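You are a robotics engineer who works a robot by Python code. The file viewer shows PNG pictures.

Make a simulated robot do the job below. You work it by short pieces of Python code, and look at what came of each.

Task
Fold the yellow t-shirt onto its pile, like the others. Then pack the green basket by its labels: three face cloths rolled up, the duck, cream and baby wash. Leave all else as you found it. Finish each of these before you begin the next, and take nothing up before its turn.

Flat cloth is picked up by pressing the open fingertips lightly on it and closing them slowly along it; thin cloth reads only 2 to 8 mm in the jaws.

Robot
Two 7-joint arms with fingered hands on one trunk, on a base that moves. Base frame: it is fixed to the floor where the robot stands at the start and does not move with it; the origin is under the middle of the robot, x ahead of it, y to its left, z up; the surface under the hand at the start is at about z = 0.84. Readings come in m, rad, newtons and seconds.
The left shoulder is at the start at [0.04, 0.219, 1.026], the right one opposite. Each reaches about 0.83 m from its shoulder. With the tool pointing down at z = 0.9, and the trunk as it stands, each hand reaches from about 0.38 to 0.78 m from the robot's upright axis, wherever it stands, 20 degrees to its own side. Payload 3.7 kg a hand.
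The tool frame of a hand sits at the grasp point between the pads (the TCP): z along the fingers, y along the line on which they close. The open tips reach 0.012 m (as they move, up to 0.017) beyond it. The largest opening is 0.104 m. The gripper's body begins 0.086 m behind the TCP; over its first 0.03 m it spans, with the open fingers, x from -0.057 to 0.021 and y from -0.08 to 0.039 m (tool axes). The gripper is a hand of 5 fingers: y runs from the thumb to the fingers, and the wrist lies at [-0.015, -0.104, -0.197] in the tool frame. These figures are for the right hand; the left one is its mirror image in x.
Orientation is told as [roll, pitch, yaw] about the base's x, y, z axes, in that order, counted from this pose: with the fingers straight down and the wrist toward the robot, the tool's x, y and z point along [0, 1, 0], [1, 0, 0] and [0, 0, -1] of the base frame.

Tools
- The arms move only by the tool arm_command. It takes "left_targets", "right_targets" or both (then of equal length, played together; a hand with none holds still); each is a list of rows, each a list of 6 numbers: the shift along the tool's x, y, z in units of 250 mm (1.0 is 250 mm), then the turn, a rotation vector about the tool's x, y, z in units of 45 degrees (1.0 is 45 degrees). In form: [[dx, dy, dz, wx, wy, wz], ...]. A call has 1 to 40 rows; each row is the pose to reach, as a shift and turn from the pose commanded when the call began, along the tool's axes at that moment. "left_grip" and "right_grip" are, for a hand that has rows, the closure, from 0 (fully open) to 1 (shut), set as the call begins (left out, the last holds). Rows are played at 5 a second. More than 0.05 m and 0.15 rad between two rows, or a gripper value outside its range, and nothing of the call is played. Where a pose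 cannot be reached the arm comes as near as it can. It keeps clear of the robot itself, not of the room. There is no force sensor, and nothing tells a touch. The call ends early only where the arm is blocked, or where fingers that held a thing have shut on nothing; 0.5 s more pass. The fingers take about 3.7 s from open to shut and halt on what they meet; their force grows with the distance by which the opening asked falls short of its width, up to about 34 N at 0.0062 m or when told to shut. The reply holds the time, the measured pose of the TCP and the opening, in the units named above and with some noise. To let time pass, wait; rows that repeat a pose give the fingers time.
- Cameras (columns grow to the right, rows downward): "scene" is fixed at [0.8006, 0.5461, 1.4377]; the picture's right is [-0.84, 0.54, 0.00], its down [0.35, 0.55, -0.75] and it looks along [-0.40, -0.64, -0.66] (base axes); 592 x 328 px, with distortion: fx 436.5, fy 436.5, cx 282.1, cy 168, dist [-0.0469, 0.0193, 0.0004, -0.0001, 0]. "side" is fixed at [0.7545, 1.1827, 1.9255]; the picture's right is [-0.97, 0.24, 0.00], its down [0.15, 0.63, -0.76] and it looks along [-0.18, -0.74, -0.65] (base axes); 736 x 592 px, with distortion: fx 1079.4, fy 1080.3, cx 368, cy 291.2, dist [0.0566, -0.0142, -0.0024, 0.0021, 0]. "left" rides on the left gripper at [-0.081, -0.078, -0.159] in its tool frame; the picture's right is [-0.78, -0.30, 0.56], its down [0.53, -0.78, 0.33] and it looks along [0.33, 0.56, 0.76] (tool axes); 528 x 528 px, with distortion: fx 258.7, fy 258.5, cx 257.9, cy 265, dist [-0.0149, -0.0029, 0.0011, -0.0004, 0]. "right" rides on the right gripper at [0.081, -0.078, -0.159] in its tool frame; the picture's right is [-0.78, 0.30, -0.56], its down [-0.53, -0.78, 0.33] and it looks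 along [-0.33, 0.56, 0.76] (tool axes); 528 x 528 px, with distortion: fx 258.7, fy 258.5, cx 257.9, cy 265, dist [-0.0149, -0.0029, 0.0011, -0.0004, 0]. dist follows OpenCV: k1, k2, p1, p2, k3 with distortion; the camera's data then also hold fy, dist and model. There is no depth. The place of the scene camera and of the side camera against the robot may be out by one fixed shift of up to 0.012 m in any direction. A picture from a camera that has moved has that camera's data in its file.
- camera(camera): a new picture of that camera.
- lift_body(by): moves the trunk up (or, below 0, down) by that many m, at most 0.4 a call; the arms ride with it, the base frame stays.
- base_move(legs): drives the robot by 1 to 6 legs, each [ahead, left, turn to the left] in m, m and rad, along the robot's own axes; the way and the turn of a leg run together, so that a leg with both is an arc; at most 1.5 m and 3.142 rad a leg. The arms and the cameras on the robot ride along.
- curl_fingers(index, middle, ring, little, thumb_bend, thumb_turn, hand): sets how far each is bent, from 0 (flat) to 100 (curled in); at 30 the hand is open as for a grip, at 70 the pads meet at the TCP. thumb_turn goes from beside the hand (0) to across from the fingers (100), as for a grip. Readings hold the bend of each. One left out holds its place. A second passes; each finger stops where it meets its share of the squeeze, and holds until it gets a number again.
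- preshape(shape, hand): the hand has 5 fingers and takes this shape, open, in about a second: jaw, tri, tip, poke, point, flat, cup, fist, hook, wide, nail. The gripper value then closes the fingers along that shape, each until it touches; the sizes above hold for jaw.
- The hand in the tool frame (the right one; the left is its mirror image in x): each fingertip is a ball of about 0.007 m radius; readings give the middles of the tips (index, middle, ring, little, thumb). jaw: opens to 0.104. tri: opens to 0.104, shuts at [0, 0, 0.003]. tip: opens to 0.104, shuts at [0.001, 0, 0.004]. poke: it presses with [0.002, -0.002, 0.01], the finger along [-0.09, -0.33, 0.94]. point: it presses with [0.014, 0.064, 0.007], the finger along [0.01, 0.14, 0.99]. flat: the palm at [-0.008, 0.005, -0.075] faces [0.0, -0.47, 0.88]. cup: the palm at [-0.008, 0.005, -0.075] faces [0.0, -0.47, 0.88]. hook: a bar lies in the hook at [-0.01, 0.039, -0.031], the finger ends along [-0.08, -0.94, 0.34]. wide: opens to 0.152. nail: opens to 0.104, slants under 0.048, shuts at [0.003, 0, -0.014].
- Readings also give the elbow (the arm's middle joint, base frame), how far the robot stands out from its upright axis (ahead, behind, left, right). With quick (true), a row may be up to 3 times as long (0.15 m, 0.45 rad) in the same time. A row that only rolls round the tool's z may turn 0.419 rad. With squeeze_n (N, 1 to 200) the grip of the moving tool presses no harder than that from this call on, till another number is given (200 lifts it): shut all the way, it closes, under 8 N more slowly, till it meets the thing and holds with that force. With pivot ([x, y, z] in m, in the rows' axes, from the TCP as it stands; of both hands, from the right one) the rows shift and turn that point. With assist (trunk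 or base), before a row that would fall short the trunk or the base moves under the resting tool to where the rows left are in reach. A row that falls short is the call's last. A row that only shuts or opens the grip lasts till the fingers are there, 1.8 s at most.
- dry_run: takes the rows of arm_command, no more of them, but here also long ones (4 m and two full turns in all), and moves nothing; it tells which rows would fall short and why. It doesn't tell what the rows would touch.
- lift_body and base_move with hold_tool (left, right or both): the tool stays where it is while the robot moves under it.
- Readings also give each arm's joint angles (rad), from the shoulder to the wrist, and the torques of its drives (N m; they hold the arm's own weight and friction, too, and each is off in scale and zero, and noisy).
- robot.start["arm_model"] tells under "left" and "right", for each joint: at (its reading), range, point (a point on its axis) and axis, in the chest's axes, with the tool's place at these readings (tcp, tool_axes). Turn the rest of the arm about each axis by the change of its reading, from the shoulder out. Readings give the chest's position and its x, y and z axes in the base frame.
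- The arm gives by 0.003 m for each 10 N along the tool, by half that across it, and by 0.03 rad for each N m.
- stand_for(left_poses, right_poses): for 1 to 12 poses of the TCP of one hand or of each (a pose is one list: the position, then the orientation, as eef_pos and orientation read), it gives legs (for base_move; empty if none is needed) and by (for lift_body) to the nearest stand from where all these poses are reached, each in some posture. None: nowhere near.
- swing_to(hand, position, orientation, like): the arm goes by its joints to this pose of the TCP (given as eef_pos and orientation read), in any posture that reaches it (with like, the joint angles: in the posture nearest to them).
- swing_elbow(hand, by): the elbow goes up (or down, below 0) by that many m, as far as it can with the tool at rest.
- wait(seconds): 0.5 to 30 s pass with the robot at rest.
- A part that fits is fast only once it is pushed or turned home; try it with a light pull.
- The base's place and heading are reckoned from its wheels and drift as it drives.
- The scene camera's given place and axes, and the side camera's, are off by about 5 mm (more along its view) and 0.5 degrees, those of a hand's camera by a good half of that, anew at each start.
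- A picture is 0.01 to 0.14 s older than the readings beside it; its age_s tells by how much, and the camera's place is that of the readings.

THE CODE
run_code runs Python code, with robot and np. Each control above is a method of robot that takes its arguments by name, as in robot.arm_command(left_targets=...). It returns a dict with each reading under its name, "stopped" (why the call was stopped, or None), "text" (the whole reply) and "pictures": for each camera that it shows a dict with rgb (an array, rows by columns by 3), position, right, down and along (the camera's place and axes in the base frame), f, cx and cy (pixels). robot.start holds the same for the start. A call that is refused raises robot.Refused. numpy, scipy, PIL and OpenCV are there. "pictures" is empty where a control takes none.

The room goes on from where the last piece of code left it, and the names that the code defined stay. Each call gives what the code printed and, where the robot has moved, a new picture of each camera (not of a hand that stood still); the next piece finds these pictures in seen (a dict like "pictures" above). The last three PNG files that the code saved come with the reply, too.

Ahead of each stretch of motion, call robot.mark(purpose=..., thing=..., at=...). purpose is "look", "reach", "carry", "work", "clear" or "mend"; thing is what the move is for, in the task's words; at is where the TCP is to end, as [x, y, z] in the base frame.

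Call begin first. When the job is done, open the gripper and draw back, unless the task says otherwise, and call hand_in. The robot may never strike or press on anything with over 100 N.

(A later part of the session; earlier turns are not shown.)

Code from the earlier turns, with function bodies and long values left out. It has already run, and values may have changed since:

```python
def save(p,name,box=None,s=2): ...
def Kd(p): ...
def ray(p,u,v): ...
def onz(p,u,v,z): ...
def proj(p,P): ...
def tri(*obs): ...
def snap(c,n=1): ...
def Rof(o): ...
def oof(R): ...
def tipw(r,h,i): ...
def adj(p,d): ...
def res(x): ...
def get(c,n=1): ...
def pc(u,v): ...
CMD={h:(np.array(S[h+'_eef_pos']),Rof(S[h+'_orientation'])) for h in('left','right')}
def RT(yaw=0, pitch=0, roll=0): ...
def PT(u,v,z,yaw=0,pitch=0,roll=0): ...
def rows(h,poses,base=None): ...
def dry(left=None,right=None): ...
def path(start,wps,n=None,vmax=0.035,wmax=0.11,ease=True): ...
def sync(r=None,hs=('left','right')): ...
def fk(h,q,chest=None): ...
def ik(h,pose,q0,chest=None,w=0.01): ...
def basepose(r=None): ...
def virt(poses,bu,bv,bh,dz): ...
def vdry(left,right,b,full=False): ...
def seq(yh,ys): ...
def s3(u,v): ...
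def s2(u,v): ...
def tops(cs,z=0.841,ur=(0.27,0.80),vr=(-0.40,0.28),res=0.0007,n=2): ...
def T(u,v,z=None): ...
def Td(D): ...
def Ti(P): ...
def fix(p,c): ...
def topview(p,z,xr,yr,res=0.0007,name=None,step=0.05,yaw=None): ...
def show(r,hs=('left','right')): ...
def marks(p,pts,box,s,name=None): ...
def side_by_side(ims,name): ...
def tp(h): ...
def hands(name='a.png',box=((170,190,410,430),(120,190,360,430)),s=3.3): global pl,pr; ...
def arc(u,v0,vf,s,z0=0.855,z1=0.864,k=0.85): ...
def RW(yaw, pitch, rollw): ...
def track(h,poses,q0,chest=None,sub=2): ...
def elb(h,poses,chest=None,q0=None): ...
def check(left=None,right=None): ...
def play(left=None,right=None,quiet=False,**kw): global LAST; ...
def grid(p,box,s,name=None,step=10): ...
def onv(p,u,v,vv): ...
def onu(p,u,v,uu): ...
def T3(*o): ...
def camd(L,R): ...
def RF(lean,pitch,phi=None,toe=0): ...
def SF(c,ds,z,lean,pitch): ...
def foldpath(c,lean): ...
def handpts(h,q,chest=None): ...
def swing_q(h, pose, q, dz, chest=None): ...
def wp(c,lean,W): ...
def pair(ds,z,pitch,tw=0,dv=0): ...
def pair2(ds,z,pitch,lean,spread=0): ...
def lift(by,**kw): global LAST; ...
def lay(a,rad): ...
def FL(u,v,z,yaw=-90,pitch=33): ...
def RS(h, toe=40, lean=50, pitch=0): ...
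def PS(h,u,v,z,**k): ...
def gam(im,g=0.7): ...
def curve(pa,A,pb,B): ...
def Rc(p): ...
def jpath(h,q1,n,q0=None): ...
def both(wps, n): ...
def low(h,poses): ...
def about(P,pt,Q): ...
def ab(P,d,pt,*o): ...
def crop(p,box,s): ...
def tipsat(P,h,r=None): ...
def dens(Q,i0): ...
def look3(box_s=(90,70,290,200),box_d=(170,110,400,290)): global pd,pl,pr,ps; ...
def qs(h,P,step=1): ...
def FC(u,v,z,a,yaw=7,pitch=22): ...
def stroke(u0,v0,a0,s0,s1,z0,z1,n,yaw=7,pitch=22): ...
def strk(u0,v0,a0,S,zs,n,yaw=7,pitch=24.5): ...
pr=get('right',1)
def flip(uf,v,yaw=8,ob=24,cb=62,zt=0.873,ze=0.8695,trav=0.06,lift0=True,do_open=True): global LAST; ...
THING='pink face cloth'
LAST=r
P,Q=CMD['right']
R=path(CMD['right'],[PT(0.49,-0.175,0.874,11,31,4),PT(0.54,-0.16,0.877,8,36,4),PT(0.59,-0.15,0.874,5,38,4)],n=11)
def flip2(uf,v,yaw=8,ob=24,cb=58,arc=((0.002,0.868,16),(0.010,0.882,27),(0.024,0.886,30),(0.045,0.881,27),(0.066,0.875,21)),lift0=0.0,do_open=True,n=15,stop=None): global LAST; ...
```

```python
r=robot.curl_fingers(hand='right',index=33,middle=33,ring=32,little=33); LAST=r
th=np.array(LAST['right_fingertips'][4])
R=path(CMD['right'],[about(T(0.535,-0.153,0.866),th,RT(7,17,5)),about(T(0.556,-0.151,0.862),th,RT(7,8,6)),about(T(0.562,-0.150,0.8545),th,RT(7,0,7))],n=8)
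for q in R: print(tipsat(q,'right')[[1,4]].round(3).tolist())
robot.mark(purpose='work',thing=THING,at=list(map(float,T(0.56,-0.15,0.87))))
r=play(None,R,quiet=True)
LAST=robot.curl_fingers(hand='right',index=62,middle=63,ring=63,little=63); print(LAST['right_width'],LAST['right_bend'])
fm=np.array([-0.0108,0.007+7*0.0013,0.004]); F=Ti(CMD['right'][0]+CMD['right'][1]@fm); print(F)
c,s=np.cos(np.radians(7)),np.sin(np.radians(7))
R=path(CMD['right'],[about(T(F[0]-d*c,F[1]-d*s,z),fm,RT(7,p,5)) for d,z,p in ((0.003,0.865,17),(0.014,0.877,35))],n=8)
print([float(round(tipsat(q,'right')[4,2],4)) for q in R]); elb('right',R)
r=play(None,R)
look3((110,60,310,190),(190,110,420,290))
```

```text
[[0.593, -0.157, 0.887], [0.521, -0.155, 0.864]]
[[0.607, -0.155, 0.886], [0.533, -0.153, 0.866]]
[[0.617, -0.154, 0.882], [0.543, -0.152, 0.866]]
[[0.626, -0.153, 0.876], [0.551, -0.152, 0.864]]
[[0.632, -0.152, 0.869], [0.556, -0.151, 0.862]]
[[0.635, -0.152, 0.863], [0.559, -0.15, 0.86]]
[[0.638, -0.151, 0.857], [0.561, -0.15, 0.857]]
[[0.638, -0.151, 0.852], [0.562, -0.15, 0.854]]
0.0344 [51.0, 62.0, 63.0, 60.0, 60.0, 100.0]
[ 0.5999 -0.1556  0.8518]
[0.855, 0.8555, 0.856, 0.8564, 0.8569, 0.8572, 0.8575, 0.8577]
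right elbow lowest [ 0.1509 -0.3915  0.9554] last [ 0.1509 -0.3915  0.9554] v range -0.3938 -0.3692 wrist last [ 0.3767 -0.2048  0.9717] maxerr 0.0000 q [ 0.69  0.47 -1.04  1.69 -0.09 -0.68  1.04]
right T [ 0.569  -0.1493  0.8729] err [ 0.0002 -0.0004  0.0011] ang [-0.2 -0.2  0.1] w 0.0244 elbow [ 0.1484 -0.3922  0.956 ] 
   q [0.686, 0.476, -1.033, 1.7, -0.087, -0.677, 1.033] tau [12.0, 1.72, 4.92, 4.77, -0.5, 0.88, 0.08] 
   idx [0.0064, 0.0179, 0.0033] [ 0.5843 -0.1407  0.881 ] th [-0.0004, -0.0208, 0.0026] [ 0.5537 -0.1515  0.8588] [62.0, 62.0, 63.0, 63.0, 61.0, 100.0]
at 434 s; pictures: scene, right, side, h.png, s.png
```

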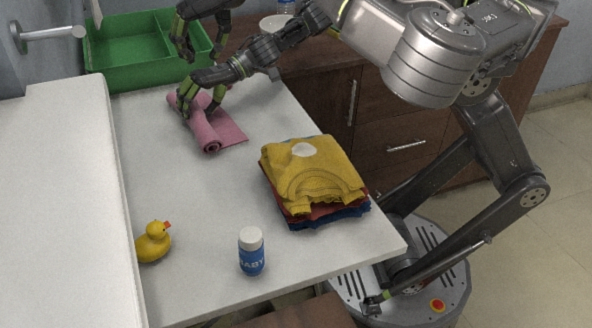

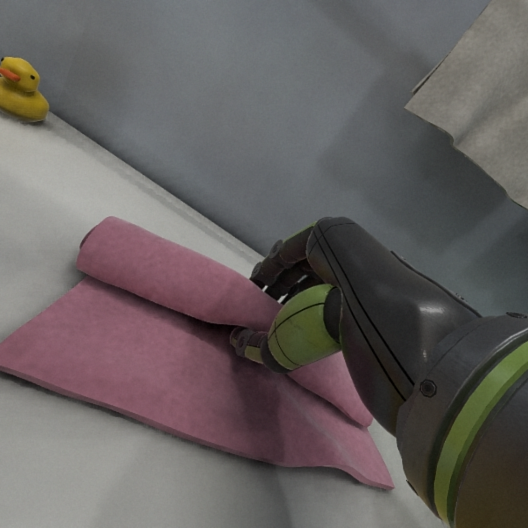

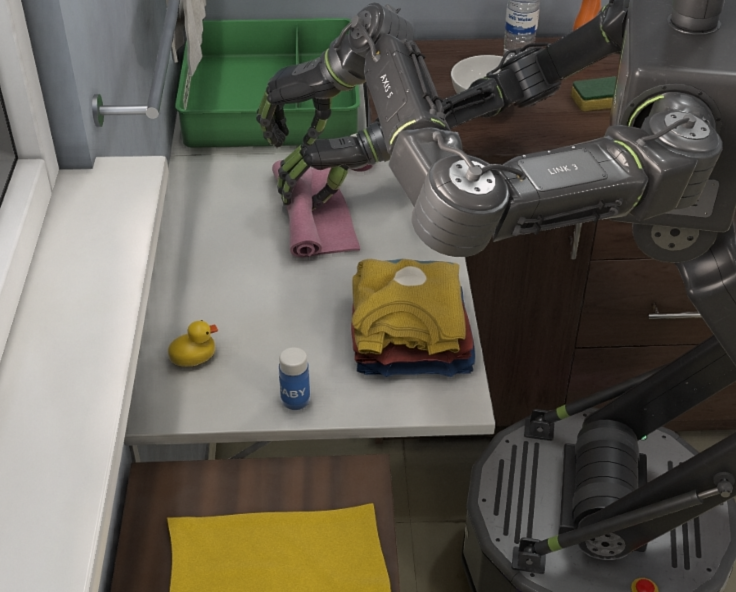

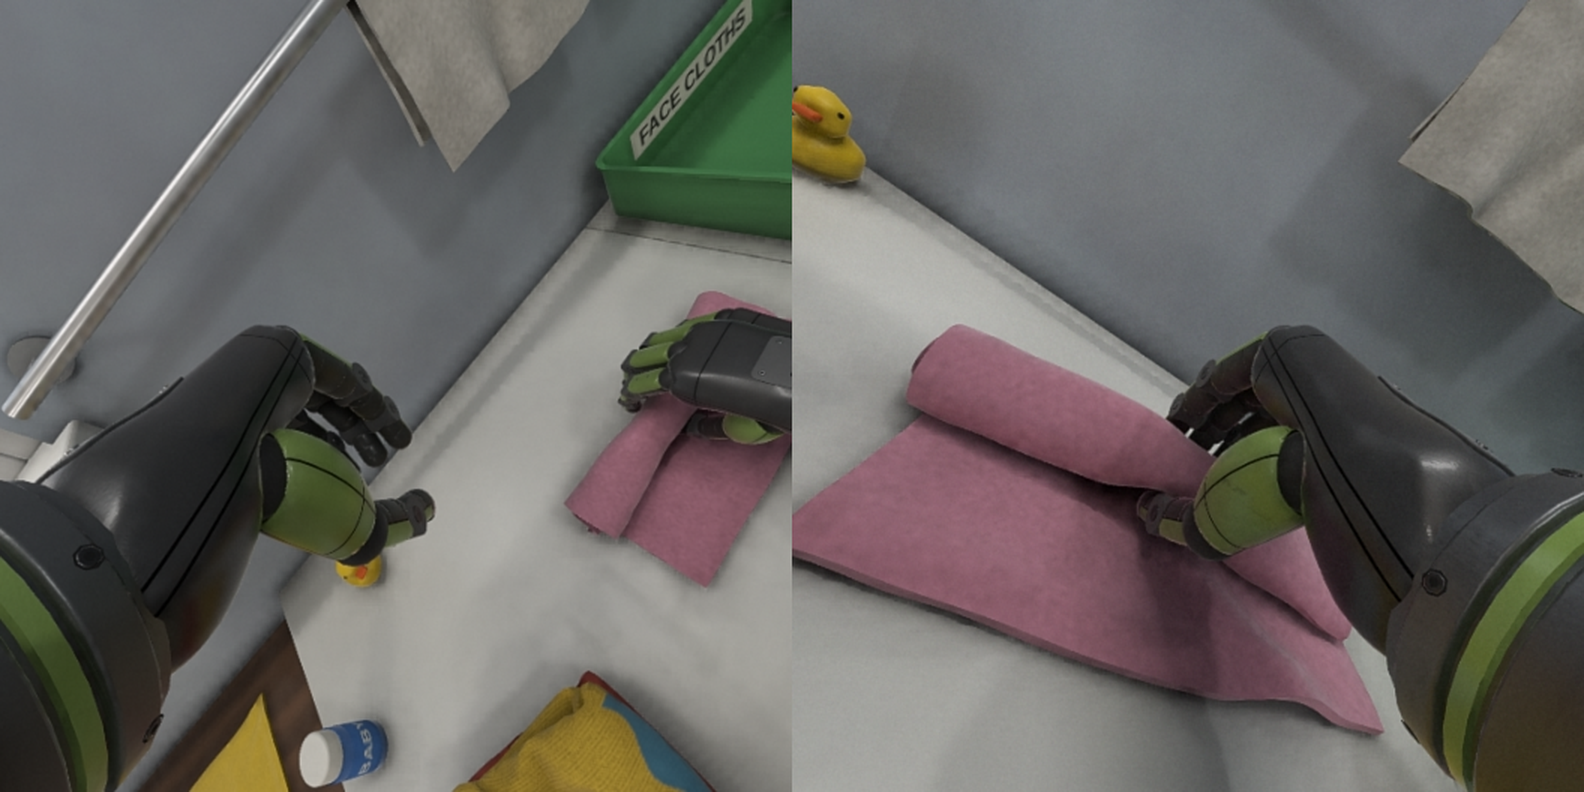

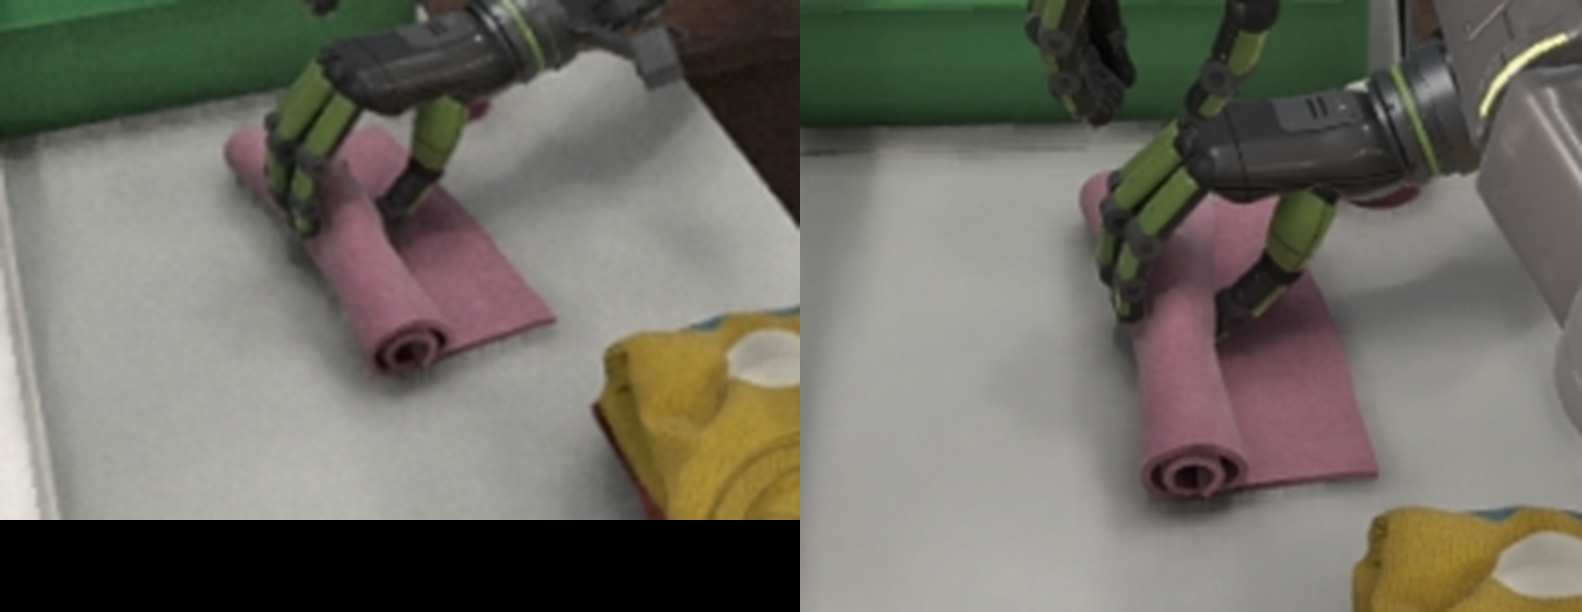

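```python
LAST=robot.curl_fingers(hand='right',index=35,middle=35,ring=34,little=33); print(LAST['right_width'],LAST['right_bend'])
look3((110,60,310,190),(190,110,420,290))
o=tops(['side'],z=0.86,ur=(0.40,0.70),vr=(-0.36,0.02),res=0.0005)
for px in [(150,252),(180,262),(210,272),(235,283),(255,292)]: print(px,onu(pr,*px,0.572))
```

```text
0.0588 [35.0, 35.0, 34.0, 37.0, 48.0, 100.0]
(150, 252) [ 0.572  -0.0635  0.8642]
(180, 262) [ 0.572  -0.0852  0.8705]
(210, 272) [ 0.572  -0.1071  0.8769]
(235, 283) [ 0.572  -0.1267  0.8805]
(255, 292) [ 0.572  -0.1427  0.8833]
at 435 s; pictures: scene, right, side, h.png, s.png, top_side.png
```

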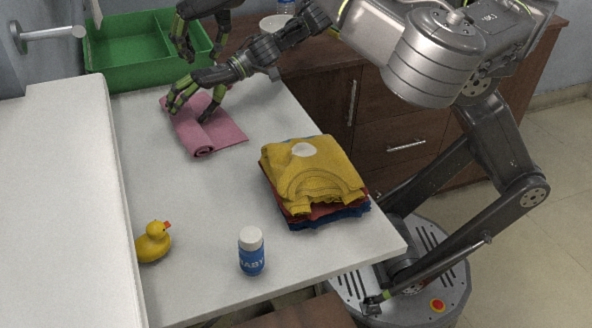

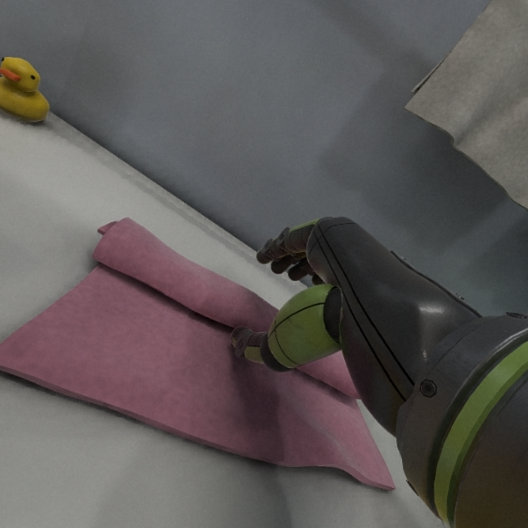

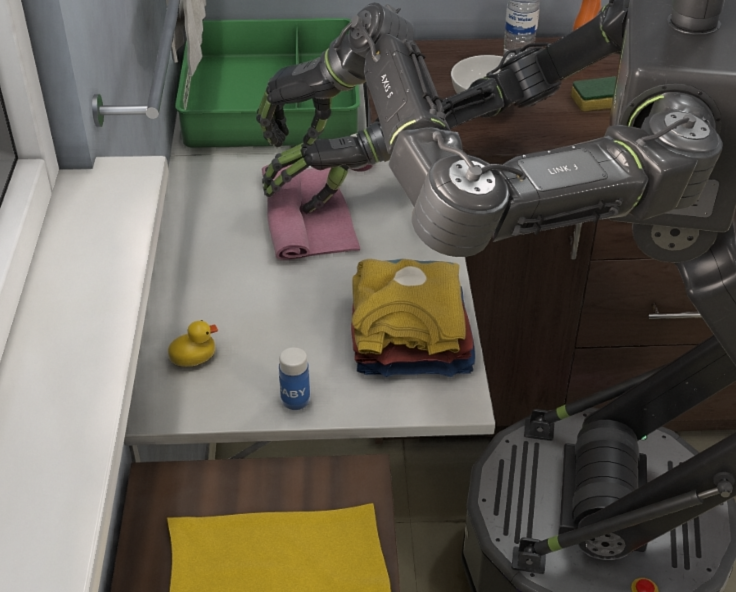

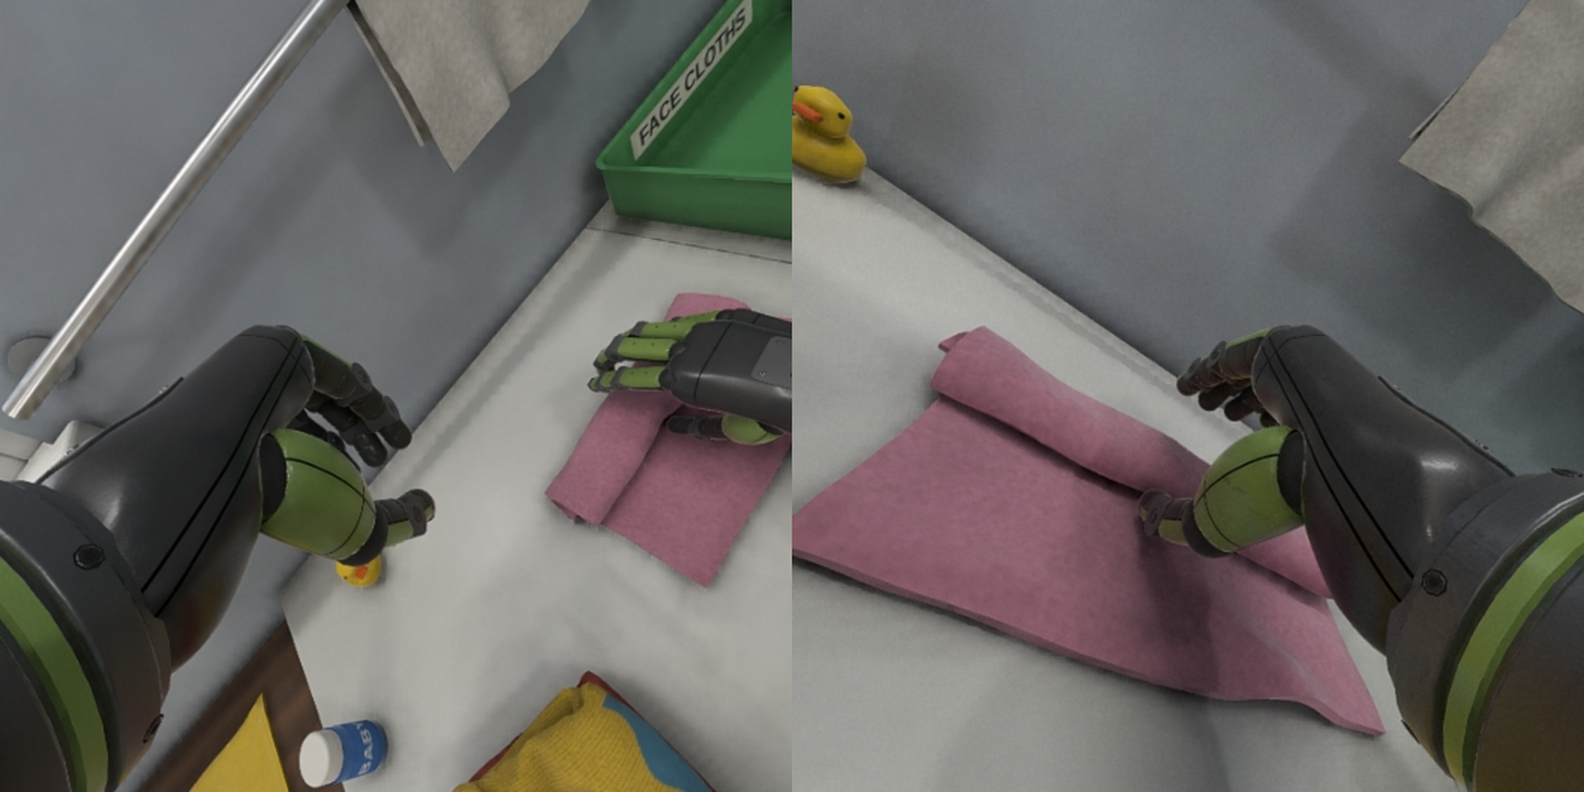

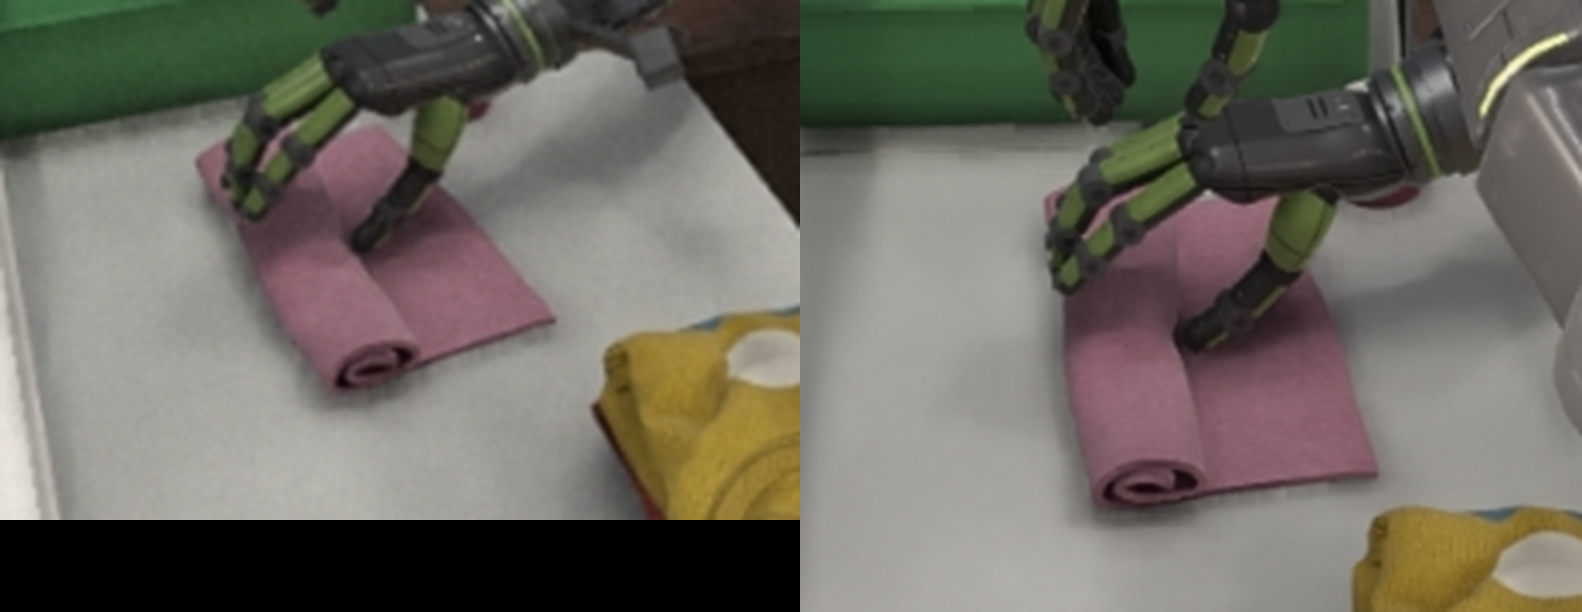

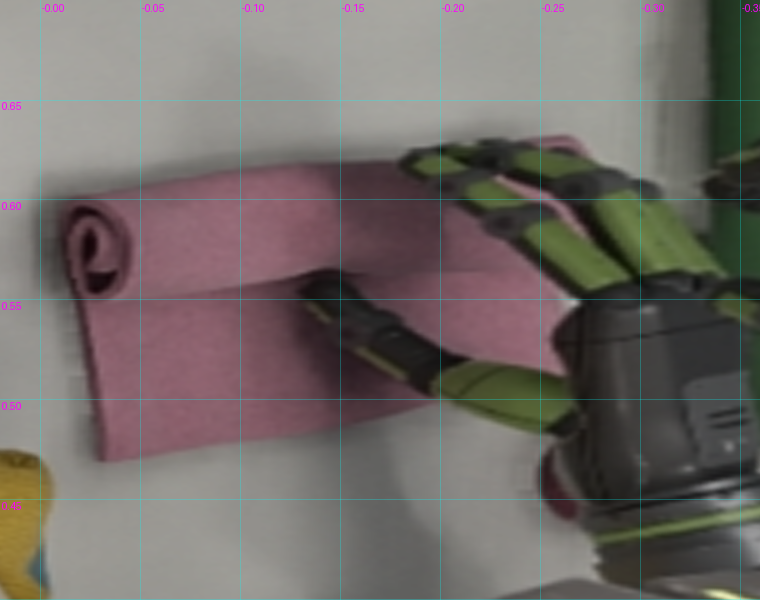

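```python
fm=np.array(LAST['right_fingertips'][1]); print(fm)
def topstroke(u0,v0,z0,z1,trav,yaw=7,pitch=5,n1=8,n2=10,zl=0.888,first=None):
    c,s=np.cos(np.radians(yaw)),np.sin(np.radians(yaw)); Q=RT(yaw,pitch,5)
    w=(first or [])+[about(T(u0+0.002,v0,zl),fm,Q),about(T(u0,v0,z0),fm,Q)]
    A=path(CMD['right'],w,n=n1)
    k=np.arange(1,n2+1)/n2; k=k-0.3*np.sin(2*np.pi*k)/(2*np.pi)
    return A+[about(T(u0-d*c,v0-d*s,np.interp(d,[0,0.02,trav],[z0,(z0+z1)/2,z1])),fm,Q) for d in k*trav]
R=topstroke(0.608,-0.157,0.864,0.867,0.08,n1=8,zl=0.882,pitch=6)
for q in R[::2]: print(tipsat(q,'right')[[0,1,2,4]].round(3).tolist())
if check(None,R):
    robot.mark(purpose='work',thing=THING,at=list(map(float,R[-1][0])))
    r=play(None,R)
    look3((110,60,310,190),(190,110,420,290))
    o=tops(['side'],z=0.856,ur=(0.40,0.70),vr=(-0.36,0.02),res=0.0005)
```

```text
[-0.0113  0.0529  0.0041]
[[0.614, -0.138, 0.899], [0.616, -0.154, 0.898], [0.618, -0.171, 0.901], [0.552, -0.152, 0.862]]
[[0.614, -0.138, 0.897], [0.616, -0.155, 0.896], [0.618, -0.172, 0.898], [0.547, -0.153, 0.869]]
[[0.611, -0.139, 0.89], [0.614, -0.156, 0.889], [0.616, -0.173, 0.892], [0.541, -0.154, 0.874]]
[[0.608, -0.14, 0.883], [0.61, -0.157, 0.882], [0.613, -0.174, 0.884], [0.536, -0.155, 0.877]]
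[[0.6, -0.141, 0.866], [0.602, -0.158, 0.864], [0.605, -0.174, 0.867], [0.528, -0.156, 0.859]]
[[0.586, -0.142, 0.867], [0.588, -0.16, 0.866], [0.59, -0.176, 0.868], [0.514, -0.158, 0.86]]
[[0.566, -0.145, 0.867], [0.568, -0.162, 0.866], [0.571, -0.178, 0.868], [0.494, -0.16, 0.861]]
[[0.547, -0.147, 0.868], [0.549, -0.164, 0.866], [0.552, -0.181, 0.869], [0.474, -0.163, 0.861]]
[[0.532, -0.149, 0.868], [0.534, -0.166, 0.867], [0.537, -0.183, 0.869], [0.46, -0.164, 0.862]]
right elbow lowest [ 0.16   -0.3959  0.9661] last [ 0.1686 -0.4329  1.0125] v range -0.4329 -0.3919 wrist last [ 0.355  -0.2094  1.0497] maxerr 0.0001 q [ 0.91  0.6  -1.17  1.92  0.55 -1.16  0.91]
every row is in reach
right T [ 0.4743 -0.1626  0.8671] err [-0.0002 -0.0002  0.0006] ang [-0.4 -0.3  0. ] w 0.0588 elbow [ 0.1653 -0.4316  1.0101] 
   q [0.89, 0.604, -1.147, 1.927, 0.539, -1.175, 0.894] tau [11.8, 2.08, 5.24, 2.91, -0.44, 0.62, 0.05] 
   idx [0.006, 0.053, 0.0044] [ 0.5263 -0.1498  0.869 ] th [-0.0004, -0.0208, 0.0026] [ 0.4541 -0.1653  0.8622] [35.0, 35.0, 34.0, 34.0, 47.0, 100.0]
at 439 s; pictures: scene, right, side, h.png, s.png, top_side.png
```

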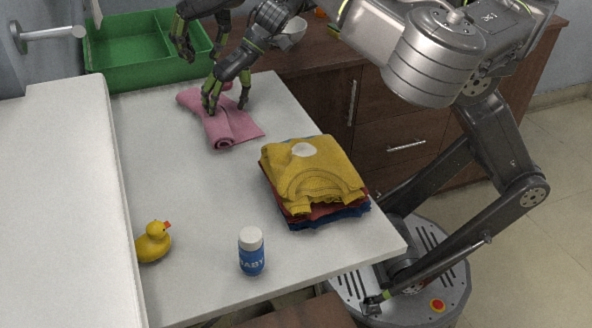

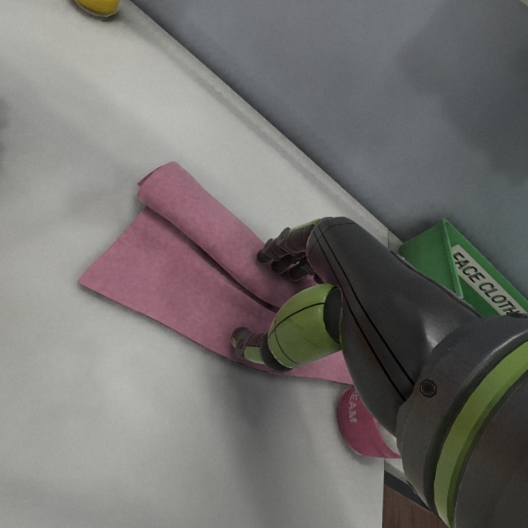

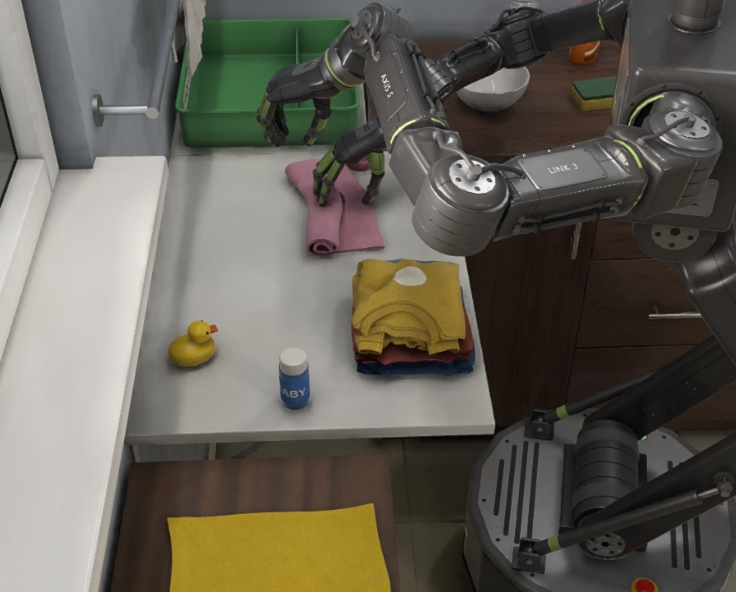

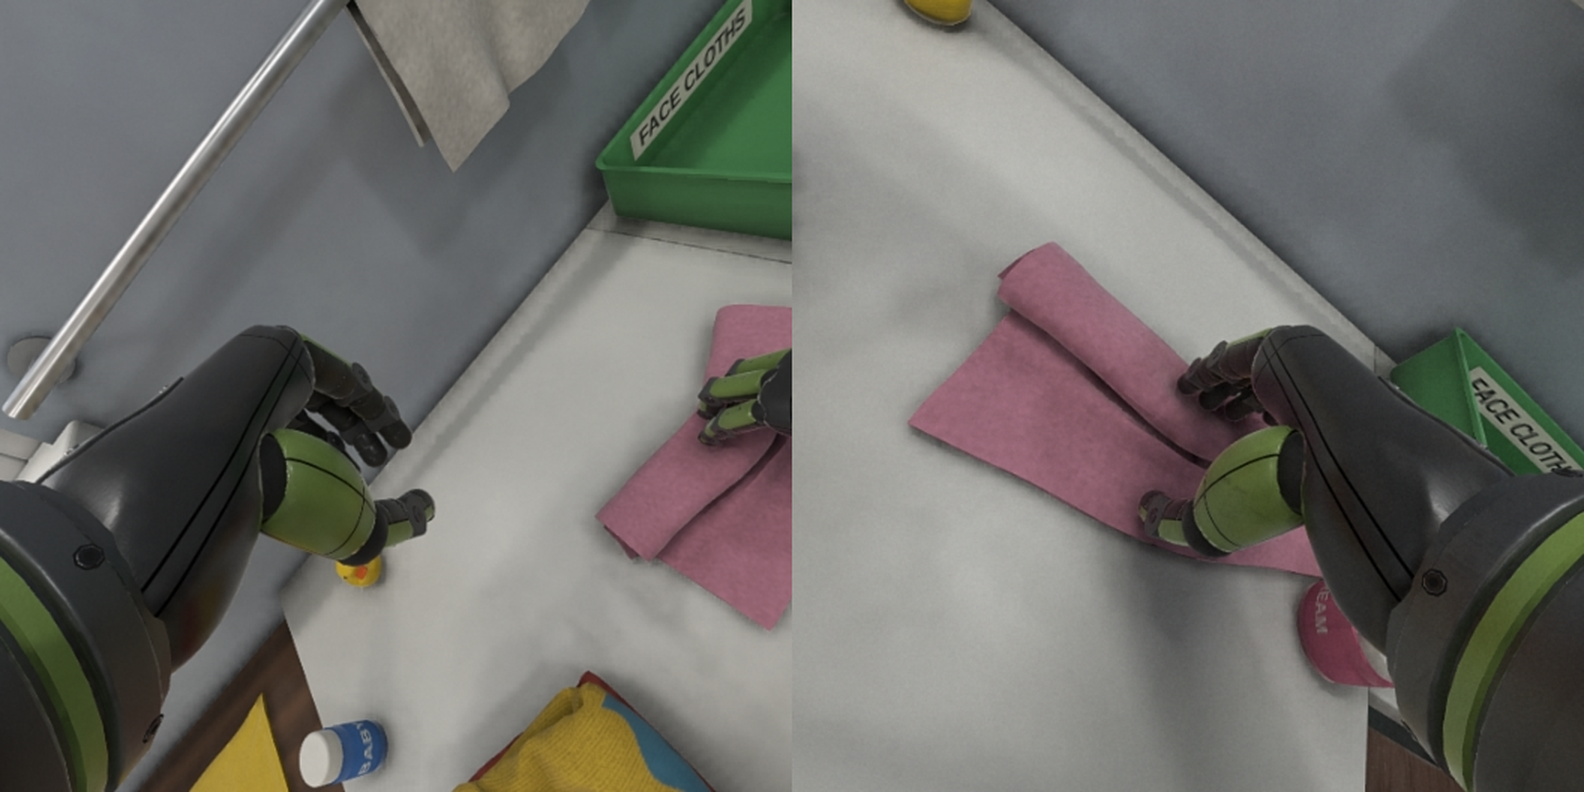

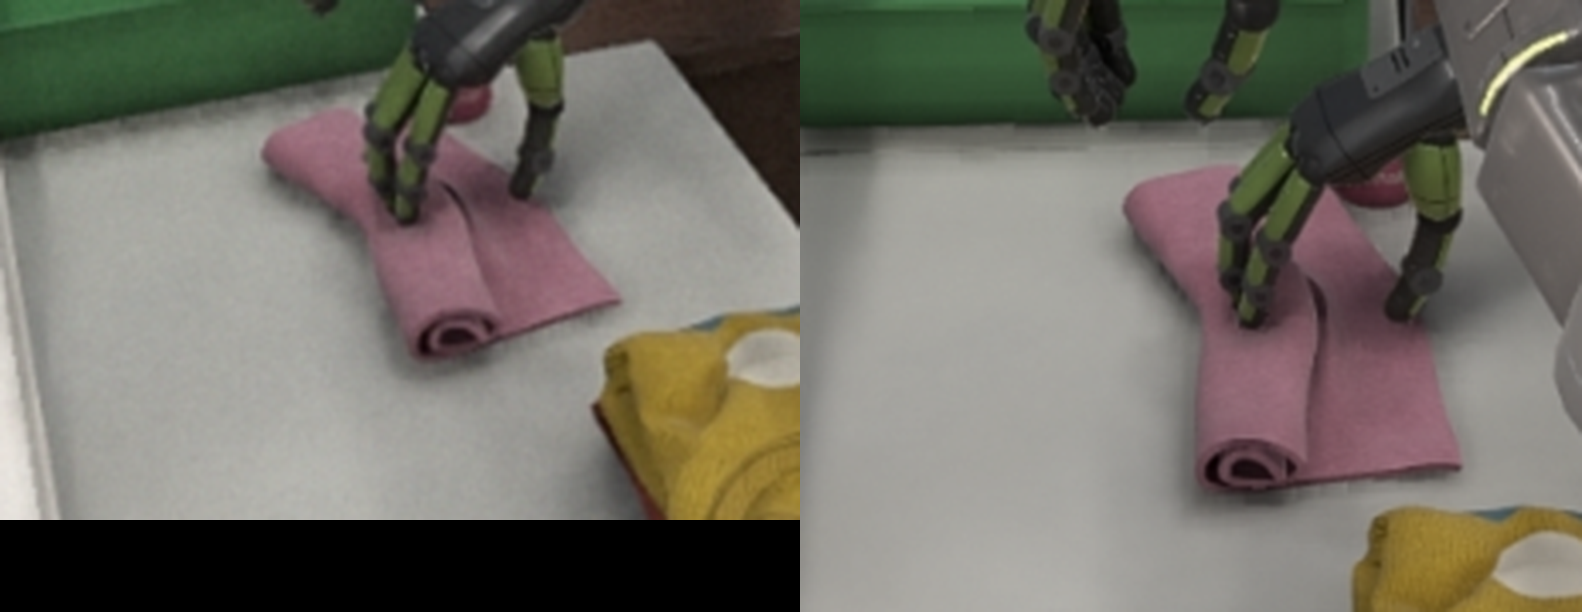

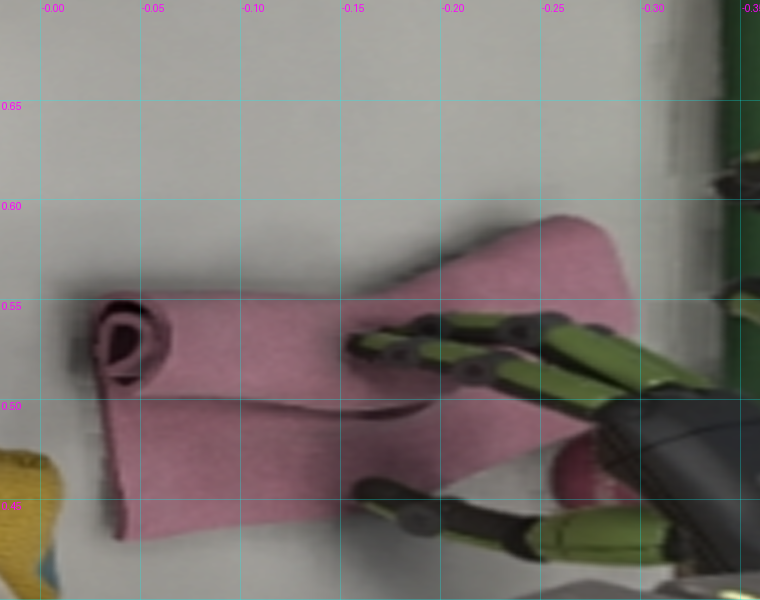

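```python
F=Ti(CMD['right'][0]+CMD['right'][1]@fm); print(F)
A=path(CMD['right'],[about(T(F[0],F[1],0.8665),fm,RT(7,13,5))],n=3)
print(tipsat(A[-1],'right').round(4))
B=path(A[-1],[about(T(F[0]+0.115,F[1]+0.025,0.8655),fm,RT(2,13,5))],n=10)
R=A+B
if check(None,R):
    robot.mark(purpose='mend',thing=THING,at=list(map(float,R[-1][0])))
    r=play(None,R)
    look3((90,60,290,190),(170,110,400,290))
    o=tops(['side'],z=0.854,ur=(0.44,0.74),vr=(-0.34,0.04),res=0.0005)
```

```text
[ 0.5286 -0.1667  0.867 ]
[[ 0.5263 -0.1496  0.8677]
 [ 0.5286 -0.1667  0.8665]
 [ 0.531  -0.1833  0.869 ]
 [ 0.5288 -0.2005  0.884 ]
 [ 0.4555 -0.1649  0.8523]]
right elbow lowest [ 0.161  -0.4243  0.9948] last [ 0.2234 -0.3597  1.0042] v range -0.4358 -0.3597 wrist last [ 0.4461 -0.1698  1.0252] maxerr 0.0000 q [ 0.96  0.32 -1.15  1.46  0.39 -1.    0.89]
every row is in reach
right T [ 0.5905 -0.133   0.8621] err [-0.0001 -0.0004  0.0036] ang [-0.2 -0.2  0.2] w 0.0585 elbow [ 0.2222 -0.3629  1.0072] 
   q [0.97, 0.33, -1.157, 1.478, 0.403, -1.0, 0.895] tau [12.56, 0.14, 3.72, 2.58, -0.51, 0.54, 0.09] 
   idx [0.006, 0.053, 0.0044] [ 0.6427 -0.1246  0.8704] th [-0.0004, -0.0208, 0.0026] [ 0.5708 -0.134   0.8548] [35.0, 35.0, 34.0, 34.0, 48.0, 100.0]
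at 442 s; pictures: scene, right, side, h.png, s.png, top_side.png
```

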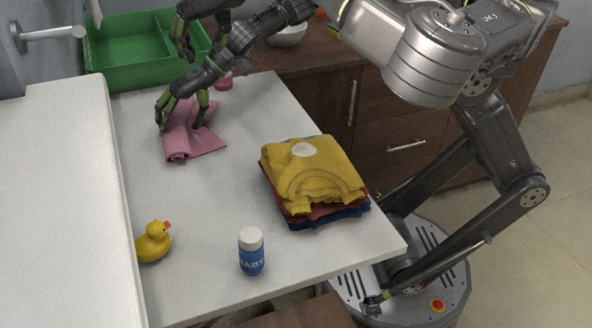

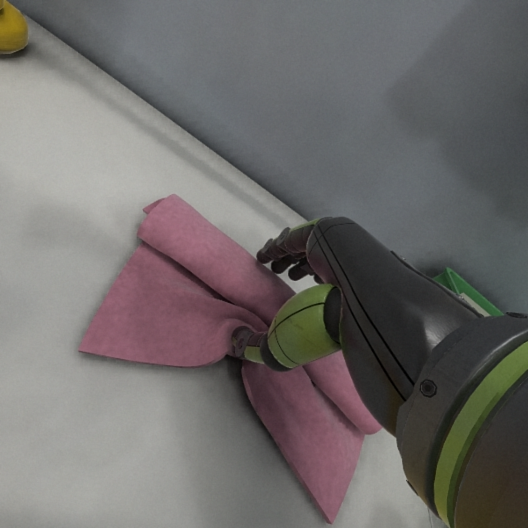

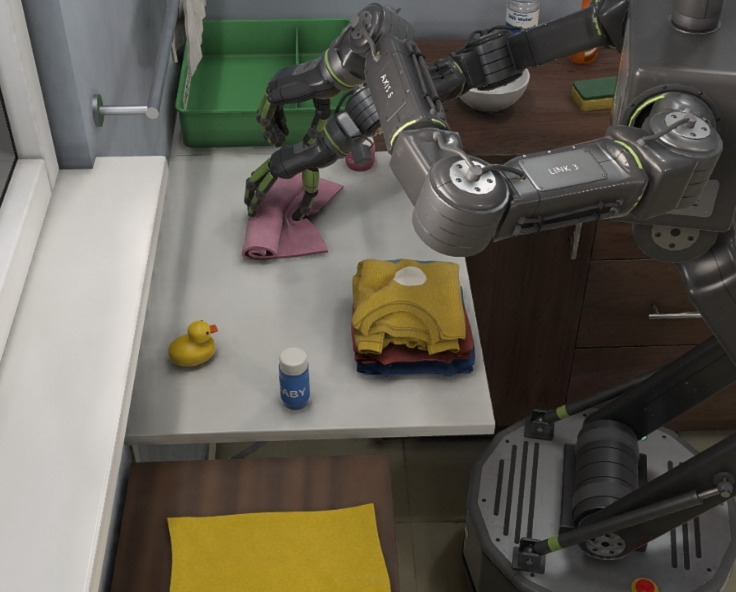

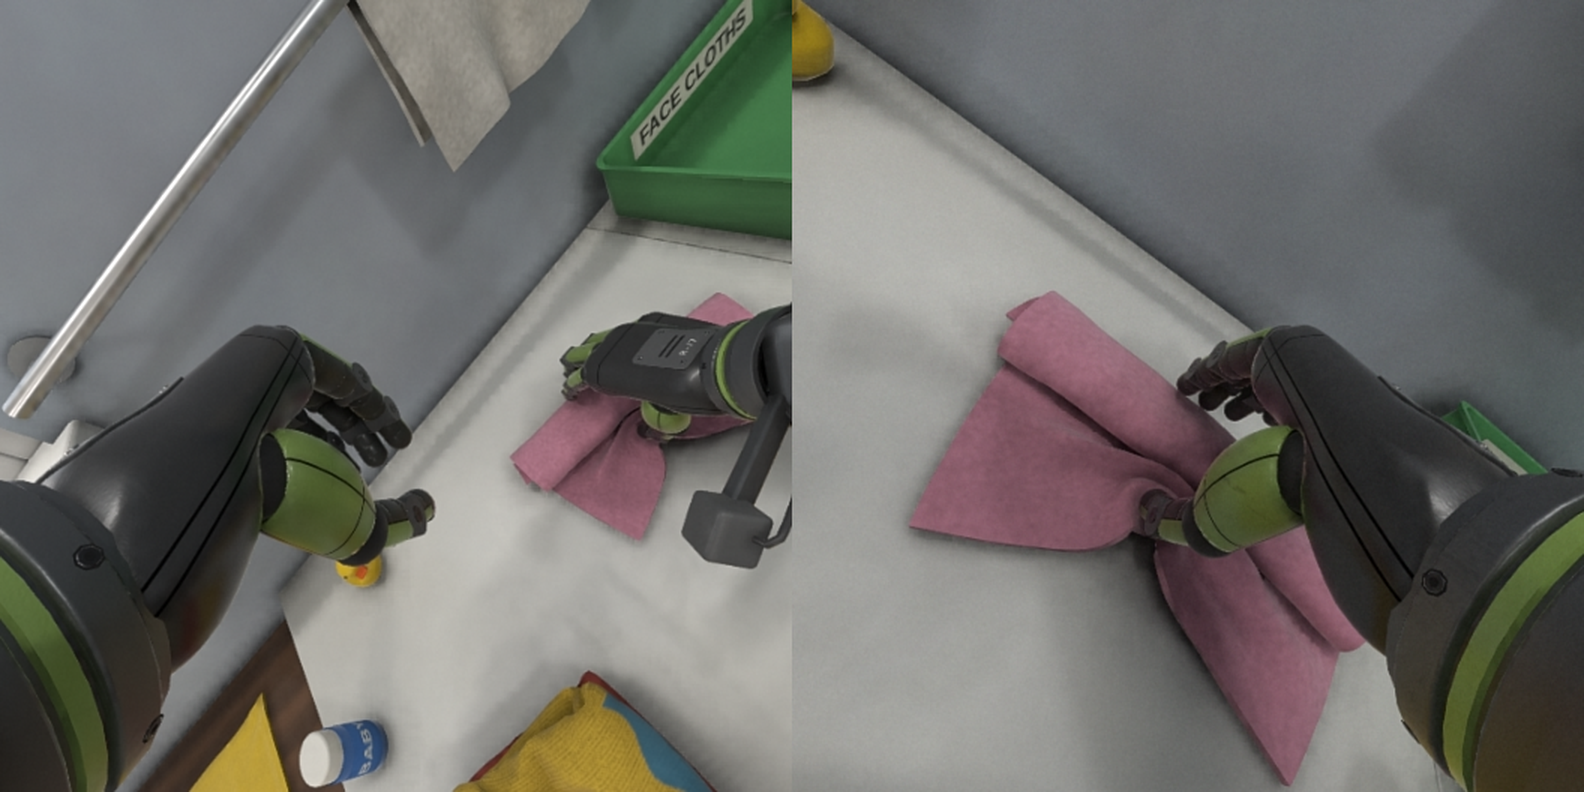

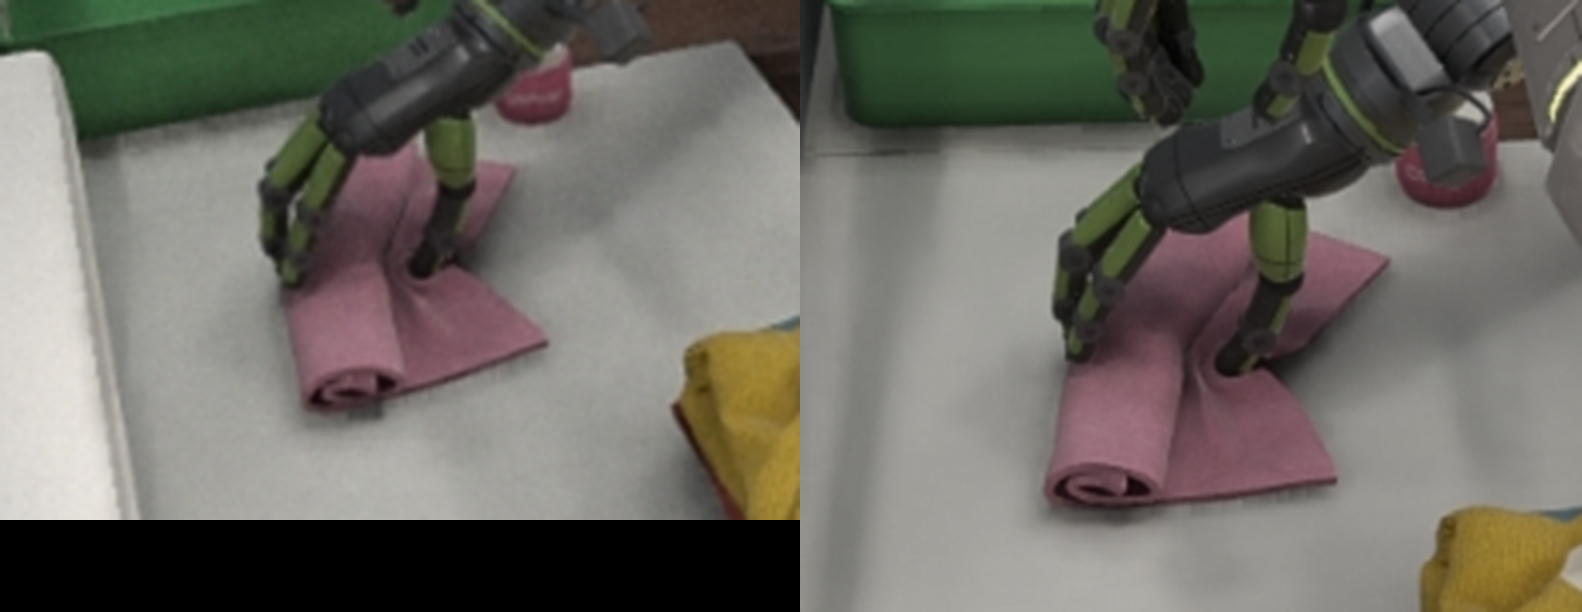

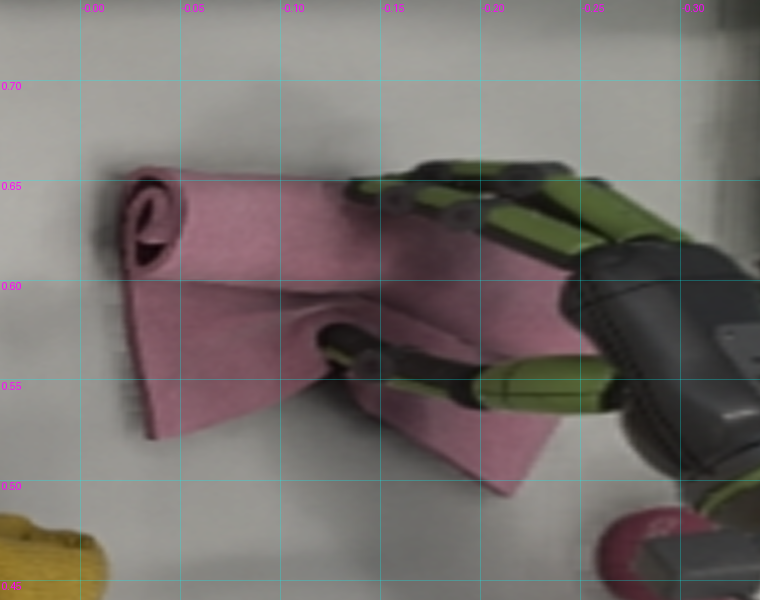

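```python
th=np.array(LAST['right_fingertips'][4]); P=Ti(CMD['right'][0]+CMD['right'][1]@th); print(P)
A=path(CMD['right'],[about(T(P[0]-0.002,P[1],0.8515),th,RT(2,25,5))],n=3)
B=path(A[-1],[about(T(P[0]-0.05,P[1]-0.002,0.852),th,RT(2,26,5))],n=6)
C=path(B[-1],[about(T(P[0]-0.05,P[1]-0.005,0.866),th,RT(2,23,5)),about(T(P[0]-0.03,P[1]-0.035,0.89),th,RT(2,14,9))],n=5)
R=A+B+C
if check(None,R):
    robot.mark(purpose='mend',thing=THING,at=list(map(float,R[-1][0])))
    r=play(None,R)
    look3((90,60,290,190),(170,110,400,290))
    o=tops(['side'],z=0.854,ur=(0.44,0.74),vr=(-0.34,0.04),res=0.0005)
```

```text
[ 0.5709 -0.1335  0.8513]
right elbow lowest [ 0.1651 -0.3906  0.9667] last [ 0.1954 -0.4094  1.0165] v range -0.4094 -0.3644 wrist last [ 0.4142 -0.2186  1.059 ] maxerr 0.0000 q [ 0.96  0.5  -1.1   1.68  0.52 -1.01  0.89]
every row is in reach
right T [ 0.5604 -0.1682  0.8985] err [ 0.     -0.0004  0.0009] ang [ 0.1  0.  -0. ] w 0.0585 elbow [ 0.1927 -0.4101  1.0161] 
   q [0.953, 0.506, -1.089, 1.689, 0.515, -1.014, 0.887] tau [14.32, 1.43, 5.51, 3.26, -0.63, 0.78, 0.11] 
   idx [0.006, 0.053, 0.0044] [ 0.6124 -0.1598  0.908 ] th [-0.0004, -0.0208, 0.0026] [ 0.5409 -0.1688  0.8909] [35.0, 35.0, 34.0, 34.0, 47.0, 100.0]
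at 445 s; pictures: scene, right, side, h.png, s.png, top_side.png
```

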